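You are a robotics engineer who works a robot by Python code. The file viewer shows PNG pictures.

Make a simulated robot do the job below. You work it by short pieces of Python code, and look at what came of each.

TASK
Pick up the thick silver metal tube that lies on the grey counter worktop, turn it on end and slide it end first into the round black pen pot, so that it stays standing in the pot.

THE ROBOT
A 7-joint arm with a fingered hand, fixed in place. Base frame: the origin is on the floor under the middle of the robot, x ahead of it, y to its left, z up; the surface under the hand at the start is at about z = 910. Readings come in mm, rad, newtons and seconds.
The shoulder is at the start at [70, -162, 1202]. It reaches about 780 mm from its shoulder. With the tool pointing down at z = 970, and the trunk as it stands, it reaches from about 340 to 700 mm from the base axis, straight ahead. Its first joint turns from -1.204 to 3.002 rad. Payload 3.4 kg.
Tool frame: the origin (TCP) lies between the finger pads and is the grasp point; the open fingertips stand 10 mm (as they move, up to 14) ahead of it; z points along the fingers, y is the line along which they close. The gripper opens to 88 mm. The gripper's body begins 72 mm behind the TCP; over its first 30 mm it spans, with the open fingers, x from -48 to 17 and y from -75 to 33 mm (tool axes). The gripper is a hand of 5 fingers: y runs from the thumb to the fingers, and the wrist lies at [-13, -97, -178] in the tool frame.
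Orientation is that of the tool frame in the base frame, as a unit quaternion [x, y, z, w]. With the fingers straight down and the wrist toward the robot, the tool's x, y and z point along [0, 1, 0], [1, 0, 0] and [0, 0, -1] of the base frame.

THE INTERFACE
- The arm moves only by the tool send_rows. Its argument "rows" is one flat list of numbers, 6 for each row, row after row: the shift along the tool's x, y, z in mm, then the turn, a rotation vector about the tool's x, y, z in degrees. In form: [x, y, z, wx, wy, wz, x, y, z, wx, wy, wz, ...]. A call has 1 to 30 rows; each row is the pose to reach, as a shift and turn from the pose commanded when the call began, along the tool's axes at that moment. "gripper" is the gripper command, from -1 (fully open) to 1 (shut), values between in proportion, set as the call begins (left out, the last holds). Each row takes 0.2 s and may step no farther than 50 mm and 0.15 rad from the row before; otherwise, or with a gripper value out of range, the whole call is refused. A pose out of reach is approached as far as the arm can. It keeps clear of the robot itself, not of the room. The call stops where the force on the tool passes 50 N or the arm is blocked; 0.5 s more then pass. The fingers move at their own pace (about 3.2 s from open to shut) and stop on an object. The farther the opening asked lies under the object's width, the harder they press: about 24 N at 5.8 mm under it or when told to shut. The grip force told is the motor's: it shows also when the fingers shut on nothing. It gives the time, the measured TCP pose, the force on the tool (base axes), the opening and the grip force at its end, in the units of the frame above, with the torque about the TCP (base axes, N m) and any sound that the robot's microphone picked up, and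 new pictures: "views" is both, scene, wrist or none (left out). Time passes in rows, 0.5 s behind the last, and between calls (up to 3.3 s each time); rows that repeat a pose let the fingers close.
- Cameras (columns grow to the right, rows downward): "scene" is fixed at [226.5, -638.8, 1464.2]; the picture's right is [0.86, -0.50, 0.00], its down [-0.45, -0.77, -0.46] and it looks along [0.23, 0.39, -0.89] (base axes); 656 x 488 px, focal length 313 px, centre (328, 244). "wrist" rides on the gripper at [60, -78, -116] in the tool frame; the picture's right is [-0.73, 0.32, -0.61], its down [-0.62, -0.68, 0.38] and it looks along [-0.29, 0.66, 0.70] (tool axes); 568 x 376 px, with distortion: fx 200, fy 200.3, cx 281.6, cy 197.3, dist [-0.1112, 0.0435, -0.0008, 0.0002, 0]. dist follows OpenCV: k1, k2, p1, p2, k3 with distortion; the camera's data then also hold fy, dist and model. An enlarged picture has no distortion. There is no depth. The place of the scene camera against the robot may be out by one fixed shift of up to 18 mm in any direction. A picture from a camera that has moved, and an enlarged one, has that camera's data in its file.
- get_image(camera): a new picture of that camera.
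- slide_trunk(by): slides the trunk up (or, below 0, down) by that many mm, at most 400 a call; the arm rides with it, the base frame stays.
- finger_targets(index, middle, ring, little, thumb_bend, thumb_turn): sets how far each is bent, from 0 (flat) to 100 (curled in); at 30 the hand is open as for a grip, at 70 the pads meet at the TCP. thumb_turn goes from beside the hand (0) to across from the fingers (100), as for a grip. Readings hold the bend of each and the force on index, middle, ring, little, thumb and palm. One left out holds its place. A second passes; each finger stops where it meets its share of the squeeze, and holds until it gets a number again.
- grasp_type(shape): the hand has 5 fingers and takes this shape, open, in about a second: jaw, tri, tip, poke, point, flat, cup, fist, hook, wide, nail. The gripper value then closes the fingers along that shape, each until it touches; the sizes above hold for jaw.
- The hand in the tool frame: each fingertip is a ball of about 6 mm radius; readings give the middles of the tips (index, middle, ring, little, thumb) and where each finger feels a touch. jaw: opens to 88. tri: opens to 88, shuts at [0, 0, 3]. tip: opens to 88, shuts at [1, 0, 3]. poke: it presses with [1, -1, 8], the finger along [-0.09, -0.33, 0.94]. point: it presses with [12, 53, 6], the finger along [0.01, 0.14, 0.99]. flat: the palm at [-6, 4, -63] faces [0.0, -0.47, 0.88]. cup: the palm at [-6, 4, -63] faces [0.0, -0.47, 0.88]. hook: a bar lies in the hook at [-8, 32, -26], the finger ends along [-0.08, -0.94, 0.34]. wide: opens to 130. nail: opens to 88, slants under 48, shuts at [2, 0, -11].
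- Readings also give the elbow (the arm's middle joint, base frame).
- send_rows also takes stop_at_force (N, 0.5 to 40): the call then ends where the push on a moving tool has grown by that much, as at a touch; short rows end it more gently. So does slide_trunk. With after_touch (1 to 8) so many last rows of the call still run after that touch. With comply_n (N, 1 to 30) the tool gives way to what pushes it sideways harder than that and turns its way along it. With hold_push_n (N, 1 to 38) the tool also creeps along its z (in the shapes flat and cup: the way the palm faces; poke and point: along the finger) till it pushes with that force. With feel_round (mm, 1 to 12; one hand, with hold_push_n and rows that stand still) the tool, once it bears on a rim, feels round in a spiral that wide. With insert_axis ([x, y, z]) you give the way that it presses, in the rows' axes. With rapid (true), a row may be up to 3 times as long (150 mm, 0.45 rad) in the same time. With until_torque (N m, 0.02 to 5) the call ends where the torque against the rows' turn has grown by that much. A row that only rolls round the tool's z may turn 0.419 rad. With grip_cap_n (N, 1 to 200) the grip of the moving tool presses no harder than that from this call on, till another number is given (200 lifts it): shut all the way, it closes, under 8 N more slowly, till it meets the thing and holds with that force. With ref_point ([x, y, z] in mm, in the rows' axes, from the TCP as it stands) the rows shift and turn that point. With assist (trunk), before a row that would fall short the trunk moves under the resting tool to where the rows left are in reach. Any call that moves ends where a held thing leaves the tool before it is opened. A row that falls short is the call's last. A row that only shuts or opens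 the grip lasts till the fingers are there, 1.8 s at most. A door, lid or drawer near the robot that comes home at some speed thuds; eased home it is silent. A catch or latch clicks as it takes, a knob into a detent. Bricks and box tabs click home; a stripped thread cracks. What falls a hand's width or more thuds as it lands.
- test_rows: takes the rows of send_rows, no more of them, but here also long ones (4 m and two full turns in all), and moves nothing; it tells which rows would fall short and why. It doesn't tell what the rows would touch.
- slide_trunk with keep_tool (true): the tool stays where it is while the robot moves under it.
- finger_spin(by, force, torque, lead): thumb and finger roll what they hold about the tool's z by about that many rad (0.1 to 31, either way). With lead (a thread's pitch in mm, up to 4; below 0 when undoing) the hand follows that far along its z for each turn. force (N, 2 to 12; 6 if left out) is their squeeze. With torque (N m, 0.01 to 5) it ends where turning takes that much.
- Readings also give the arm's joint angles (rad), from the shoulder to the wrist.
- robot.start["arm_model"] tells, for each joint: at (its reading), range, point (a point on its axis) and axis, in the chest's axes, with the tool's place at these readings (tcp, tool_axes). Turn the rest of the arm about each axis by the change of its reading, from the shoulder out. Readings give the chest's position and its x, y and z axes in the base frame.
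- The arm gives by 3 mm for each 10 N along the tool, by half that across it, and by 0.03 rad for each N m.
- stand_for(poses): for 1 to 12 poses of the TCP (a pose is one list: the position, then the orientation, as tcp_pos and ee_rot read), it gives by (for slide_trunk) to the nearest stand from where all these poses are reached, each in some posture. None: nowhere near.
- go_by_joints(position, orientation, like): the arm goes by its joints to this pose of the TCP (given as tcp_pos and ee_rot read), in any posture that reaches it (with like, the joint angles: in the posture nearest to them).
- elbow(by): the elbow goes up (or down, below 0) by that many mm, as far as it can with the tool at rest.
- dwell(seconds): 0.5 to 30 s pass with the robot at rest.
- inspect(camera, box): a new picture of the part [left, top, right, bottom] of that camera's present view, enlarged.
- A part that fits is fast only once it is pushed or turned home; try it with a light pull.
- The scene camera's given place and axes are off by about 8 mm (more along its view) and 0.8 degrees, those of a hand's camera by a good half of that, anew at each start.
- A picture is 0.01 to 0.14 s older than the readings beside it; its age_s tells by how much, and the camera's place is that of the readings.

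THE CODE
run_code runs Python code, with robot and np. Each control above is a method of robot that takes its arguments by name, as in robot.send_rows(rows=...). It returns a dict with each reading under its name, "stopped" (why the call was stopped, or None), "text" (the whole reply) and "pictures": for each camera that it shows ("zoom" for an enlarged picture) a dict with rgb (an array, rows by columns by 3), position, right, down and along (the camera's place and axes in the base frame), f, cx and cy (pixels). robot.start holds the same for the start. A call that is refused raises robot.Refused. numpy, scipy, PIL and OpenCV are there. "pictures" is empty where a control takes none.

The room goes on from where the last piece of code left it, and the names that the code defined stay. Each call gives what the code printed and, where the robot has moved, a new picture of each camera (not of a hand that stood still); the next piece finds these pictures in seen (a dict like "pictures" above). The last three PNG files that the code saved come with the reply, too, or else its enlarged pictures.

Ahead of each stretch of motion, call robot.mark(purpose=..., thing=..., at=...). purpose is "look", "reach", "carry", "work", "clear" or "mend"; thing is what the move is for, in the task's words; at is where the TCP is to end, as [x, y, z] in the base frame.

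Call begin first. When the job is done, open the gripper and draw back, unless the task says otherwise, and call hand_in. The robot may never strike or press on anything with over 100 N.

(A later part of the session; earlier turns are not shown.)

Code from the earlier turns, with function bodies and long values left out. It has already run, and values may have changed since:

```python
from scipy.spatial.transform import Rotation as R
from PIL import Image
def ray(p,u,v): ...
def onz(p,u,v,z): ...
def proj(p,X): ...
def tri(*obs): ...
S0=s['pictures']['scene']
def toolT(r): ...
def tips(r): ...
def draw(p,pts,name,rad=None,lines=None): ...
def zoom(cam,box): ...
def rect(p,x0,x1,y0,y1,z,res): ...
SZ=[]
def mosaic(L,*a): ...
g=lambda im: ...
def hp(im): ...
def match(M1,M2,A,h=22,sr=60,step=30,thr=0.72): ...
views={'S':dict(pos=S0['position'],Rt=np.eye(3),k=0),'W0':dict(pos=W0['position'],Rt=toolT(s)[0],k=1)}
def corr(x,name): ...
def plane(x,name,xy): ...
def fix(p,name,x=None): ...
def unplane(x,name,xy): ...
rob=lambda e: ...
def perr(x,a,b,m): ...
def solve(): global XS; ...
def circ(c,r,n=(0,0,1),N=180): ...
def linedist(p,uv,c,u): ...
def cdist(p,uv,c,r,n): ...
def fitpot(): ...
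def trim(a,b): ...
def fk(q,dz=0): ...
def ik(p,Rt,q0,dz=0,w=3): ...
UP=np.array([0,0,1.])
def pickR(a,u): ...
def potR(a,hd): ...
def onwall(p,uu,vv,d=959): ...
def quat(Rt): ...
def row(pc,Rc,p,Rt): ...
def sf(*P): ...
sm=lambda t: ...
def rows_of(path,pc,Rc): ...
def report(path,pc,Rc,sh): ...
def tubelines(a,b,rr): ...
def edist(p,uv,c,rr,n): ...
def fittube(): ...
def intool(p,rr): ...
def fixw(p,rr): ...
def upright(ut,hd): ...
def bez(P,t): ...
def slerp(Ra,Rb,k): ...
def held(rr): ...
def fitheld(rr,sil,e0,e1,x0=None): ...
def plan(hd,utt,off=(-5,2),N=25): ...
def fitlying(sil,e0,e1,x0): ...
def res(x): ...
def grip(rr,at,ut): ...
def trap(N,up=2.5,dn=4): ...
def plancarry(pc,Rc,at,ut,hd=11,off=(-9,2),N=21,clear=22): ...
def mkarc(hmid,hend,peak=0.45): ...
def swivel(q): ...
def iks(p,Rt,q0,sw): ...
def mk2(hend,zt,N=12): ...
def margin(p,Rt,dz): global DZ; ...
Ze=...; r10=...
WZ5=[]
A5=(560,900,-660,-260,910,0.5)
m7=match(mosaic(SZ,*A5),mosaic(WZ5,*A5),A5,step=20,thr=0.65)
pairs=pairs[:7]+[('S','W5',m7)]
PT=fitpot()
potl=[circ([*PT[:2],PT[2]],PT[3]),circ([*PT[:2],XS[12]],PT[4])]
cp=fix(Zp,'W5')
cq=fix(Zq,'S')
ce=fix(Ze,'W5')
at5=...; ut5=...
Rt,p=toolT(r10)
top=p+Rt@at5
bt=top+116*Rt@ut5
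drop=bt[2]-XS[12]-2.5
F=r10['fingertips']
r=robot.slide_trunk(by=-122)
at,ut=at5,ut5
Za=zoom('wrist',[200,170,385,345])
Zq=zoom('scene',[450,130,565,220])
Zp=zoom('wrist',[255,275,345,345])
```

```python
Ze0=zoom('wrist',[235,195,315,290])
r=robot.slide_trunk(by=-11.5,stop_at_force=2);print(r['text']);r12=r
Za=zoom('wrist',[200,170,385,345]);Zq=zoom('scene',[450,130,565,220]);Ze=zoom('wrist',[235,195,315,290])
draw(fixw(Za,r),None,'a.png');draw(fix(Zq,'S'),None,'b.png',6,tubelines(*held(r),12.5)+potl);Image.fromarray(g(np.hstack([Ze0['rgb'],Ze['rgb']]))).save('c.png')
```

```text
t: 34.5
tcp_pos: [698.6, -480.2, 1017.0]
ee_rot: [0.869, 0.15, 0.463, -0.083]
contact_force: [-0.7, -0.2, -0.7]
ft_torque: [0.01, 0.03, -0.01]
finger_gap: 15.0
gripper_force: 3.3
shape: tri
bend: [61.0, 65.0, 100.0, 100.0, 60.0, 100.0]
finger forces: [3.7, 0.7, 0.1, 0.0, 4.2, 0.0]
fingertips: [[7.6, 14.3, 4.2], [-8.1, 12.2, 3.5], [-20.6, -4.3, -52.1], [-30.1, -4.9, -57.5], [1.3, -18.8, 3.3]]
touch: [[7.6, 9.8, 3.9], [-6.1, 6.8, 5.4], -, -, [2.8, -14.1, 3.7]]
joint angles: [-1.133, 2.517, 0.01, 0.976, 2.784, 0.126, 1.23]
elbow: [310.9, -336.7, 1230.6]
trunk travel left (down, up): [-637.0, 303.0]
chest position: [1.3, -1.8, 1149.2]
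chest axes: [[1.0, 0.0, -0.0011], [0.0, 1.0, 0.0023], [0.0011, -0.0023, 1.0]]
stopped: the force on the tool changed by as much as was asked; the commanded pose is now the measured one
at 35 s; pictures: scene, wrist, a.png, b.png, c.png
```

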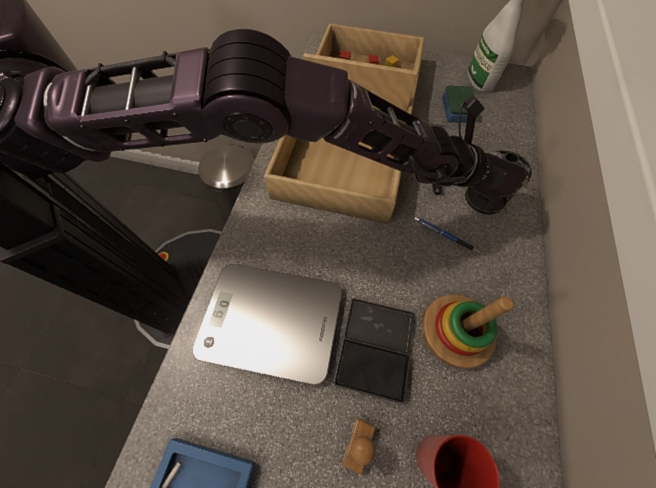

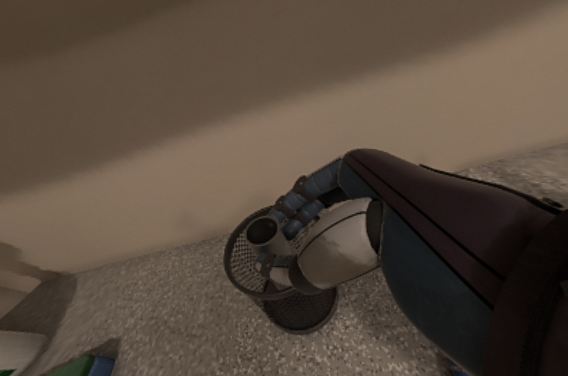

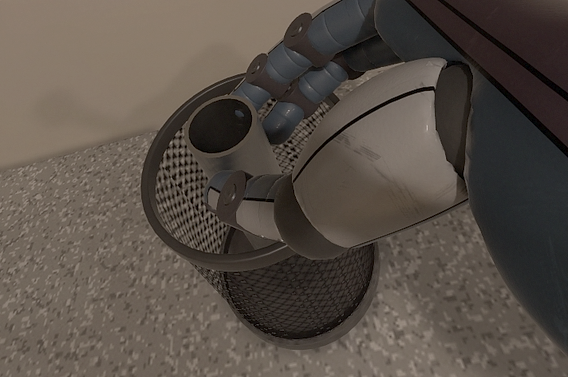

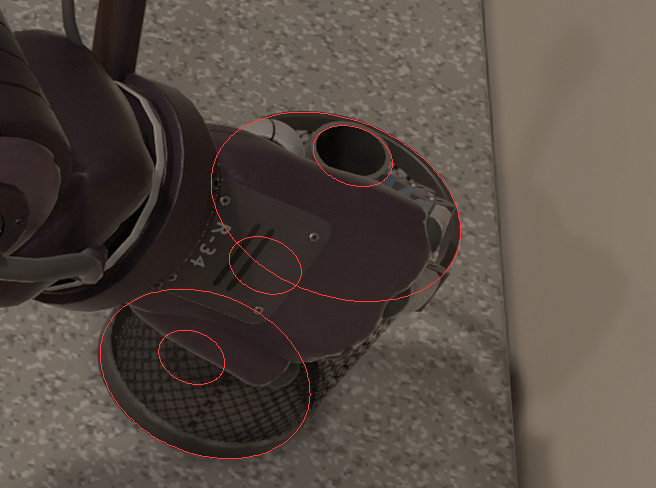

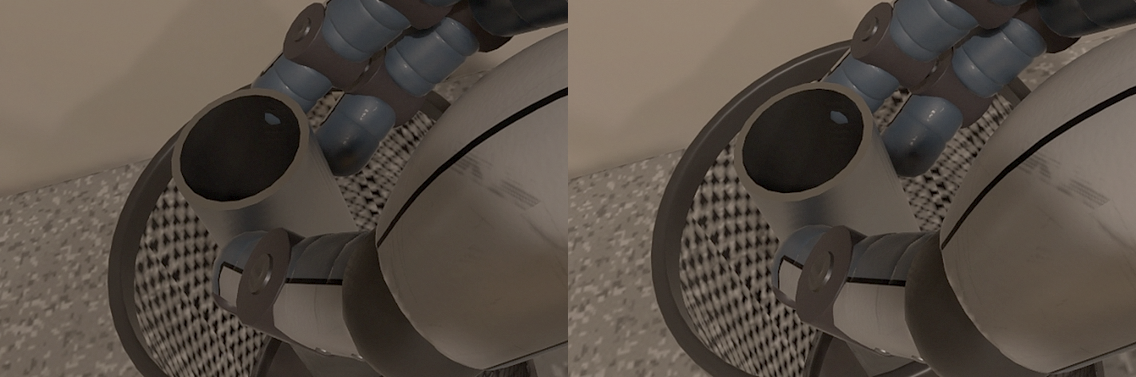

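```python
Rc,pc=toolT(r)
def back(dh,N=11,end=(-110,10,105)):
    e=pc+np.array(end)
    return [(bez([pc,pc+[0,0,45],pc+[-10,0,85],e],sm(i/N)),R.from_rotvec(UP*np.radians(dh)*sm(i/N)).as_matrix()@Rc) for i in range(1,N+1)]
robot.mark(purpose='clear',thing='thick silver metal tube',at=[float(v) for v in back(0)[-1][0]])
r=robot.send_rows(rows=[0]*6,gripper=0.27);print(r['text']);r13=r
for dh in(0,5,10,15): print(dh,robot.test_rows(rows=rows_of(back(dh),pc,Rc))['text'].split('\n')[0][:160])
Za=zoom('wrist',[200,170,385,345]);Zq=zoom('scene',[450,130,565,220])
draw(fixw(Za,r),None,'a.png');draw(fix(Zq,'S'),None,'b.png',6,potl)
```

```text
t: 36.6
tcp_pos: [700.4, -480.1, 1018.1]
ee_rot: [0.869, 0.15, 0.463, -0.082]
contact_force: [-0.2, 0.3, 0.2]
mean force: [0.02, 0.2, 0.18]
ft_torque: [-0.01, 0.0, -0.01]
finger_gap: 30.7
gripper_force: 0.0
shape: tri
bend: [55.0, 55.0, 95.0, 96.0, 57.0, 100.0]
finger forces: [0.1, 0.0, 0.0, 0.0, 0.0, 0.1]
fingertips: [[7.0, 21.6, 2.6], [-6.7, 22.2, 3.2], [-20.9, -5.5, -46.6], [-30.9, -7.4, -52.0], [0.2, -23.3, 2.3]]
joint angles: [-1.129, 2.52, 0.005, 0.979, 2.787, 0.129, 1.23]
elbow: [306.4, -341.9, 1233.5]
joints allow a turn about the tool's z of: [0.175, -0.175]
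trunk travel left (down, up): [-637.0, 303.0]
chest position: [1.2, -1.8, 1149.2]
chest axes: [[1.0, 0.0, -0.001], [0.0, 1.0, 0.0022], [0.001, -0.0022, 1.0]]
0 every row is in reach
5 every row is in reach
10 every row is in reach
15 every row is in reach
at 37 s; pictures: scene, wrist, a.png, b.png
```

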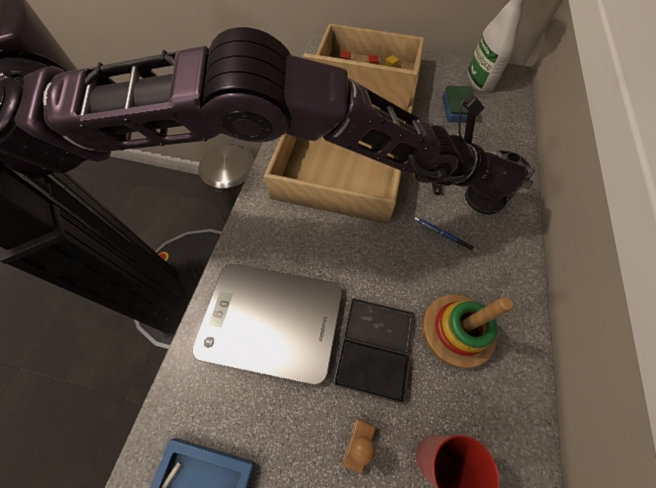

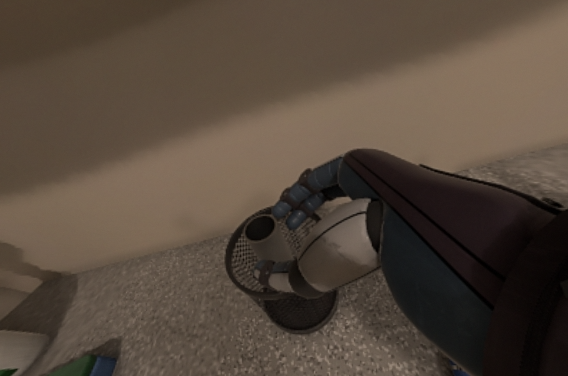

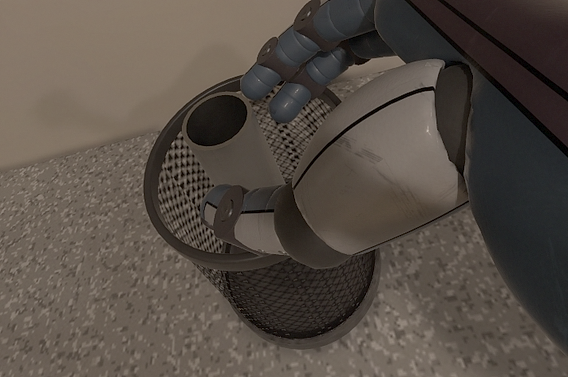

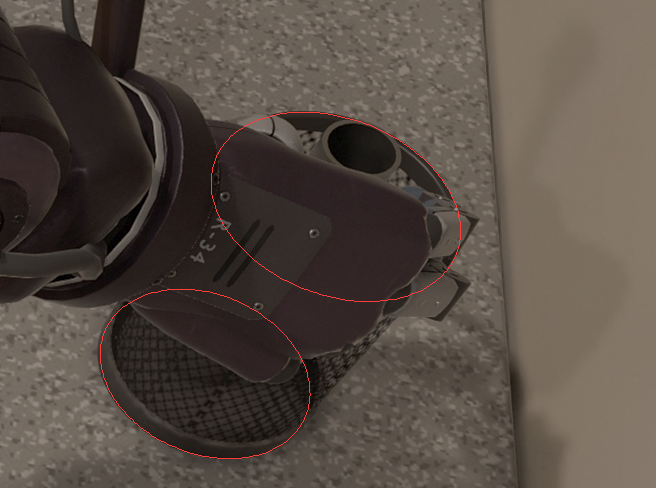

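```python
e=pc+np.array([-120,15,105])
ks=[0.06,0.16,0.28,0.41,0.54,0.66,0.77,0.86,0.93,0.975,1.0]
path=[(bez([pc,pc+[0,0,45],pc+[-10,0,85],e],k),R.from_rotvec(UP*np.radians(8)*sm(k)).as_matrix()@Rc) for k in ks]
tr=robot.test_rows(rows=rows_of(path,pc,Rc))['text'];print(tr)
if tr.startswith('every'):
    robot.mark(purpose='clear',thing='thick silver metal tube',at=[float(v) for v in e])
    r=robot.send_rows(rows=rows_of(path,pc,Rc),gripper=-1);print(r['text']);pc,Rc=path[-1]
Zq=zoom('scene',[450,130,565,220]);draw(fix(Zq,'S'),None,'b.png',6,potl)
```

```text
every row is in reach
fingertips at the last pose, as now bent (base frame): [[595.0, -481.0, 1127.0], [588.0, -485.0, 1115.0], [532.0, -483.0, 1131.0], [522.0, -487.0, 1126.0], [570.0, -443.0, 1121.0]]
t: 39.8
tcp_pos: [577.7, -463.9, 1122.6]
ee_rot: [0.856, 0.21, 0.459, -0.115]
contact_force: [-0.8, -0.5, 0.4]
ft_torque: [0.0, 0.02, 0.0]
finger_gap: 81.9
gripper_force: 0.1
shape: tri
bend: [30.0, 30.0, 95.0, 96.0, 35.0, 97.0]
finger forces: [0.0, 0.1, 0.0, 0.0, 0.0, 0.0]
fingertips: [[7.7, 49.4, 1.8], [-6.7, 49.9, 3.1], [-20.9, -5.5, -46.6], [-30.9, -7.4, -52.0], [-0.4, -50.5, 1.8]]
joint angles: [-0.405, 2.428, -0.335, 1.614, 2.443, 0.185, 1.297]
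elbow: [186.6, -371.4, 1349.8]
joints allow a turn about the tool's z of: [1.571, -1.92]
trunk travel left (down, up): [-637.0, 303.0]
chest position: [0.5, -2.3, 1150.6]
chest axes: [[1.0, 0.0, -0.0005], [0.0, 1.0, 0.0023], [0.0005, -0.0023, 1.0]]
at 40 s; pictures: scene, wrist, b.png
```

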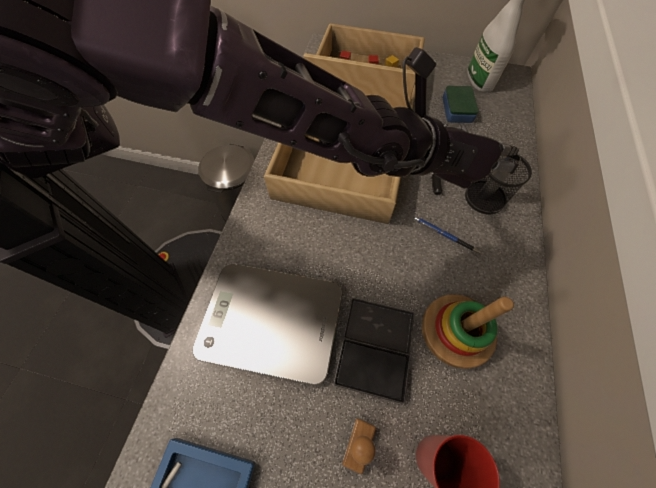

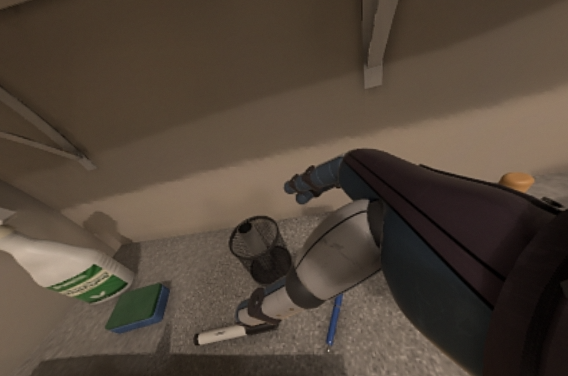

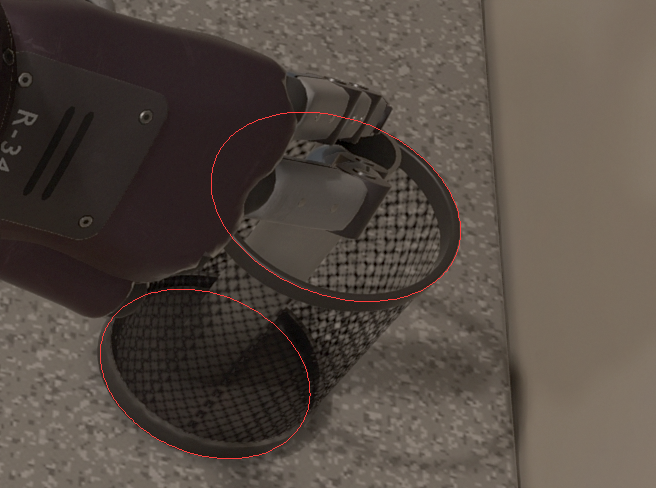

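```python
Za=zoom('wrist',[205,200,320,295]);Image.fromarray(g(Za['rgb'])).save('a.png')
now=robot.get_image(camera='scene')['pictures']['scene']['rgb']
Image.fromarray(np.hstack([S0['rgb'],now])).save('b.png')
```

```text
at 42 s; pictures: a.png, b.png
```

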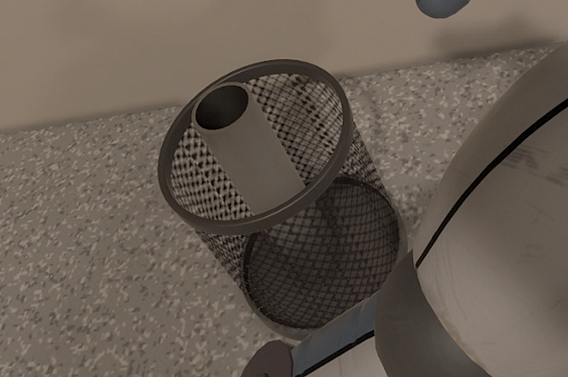

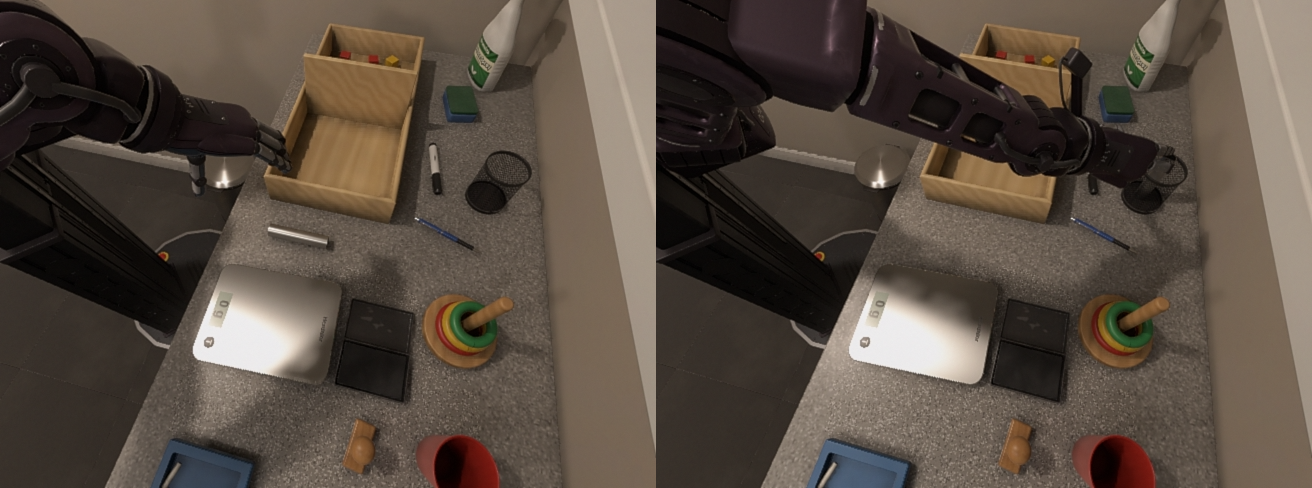

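Request:
hand_in()

```text
Handed in.
```

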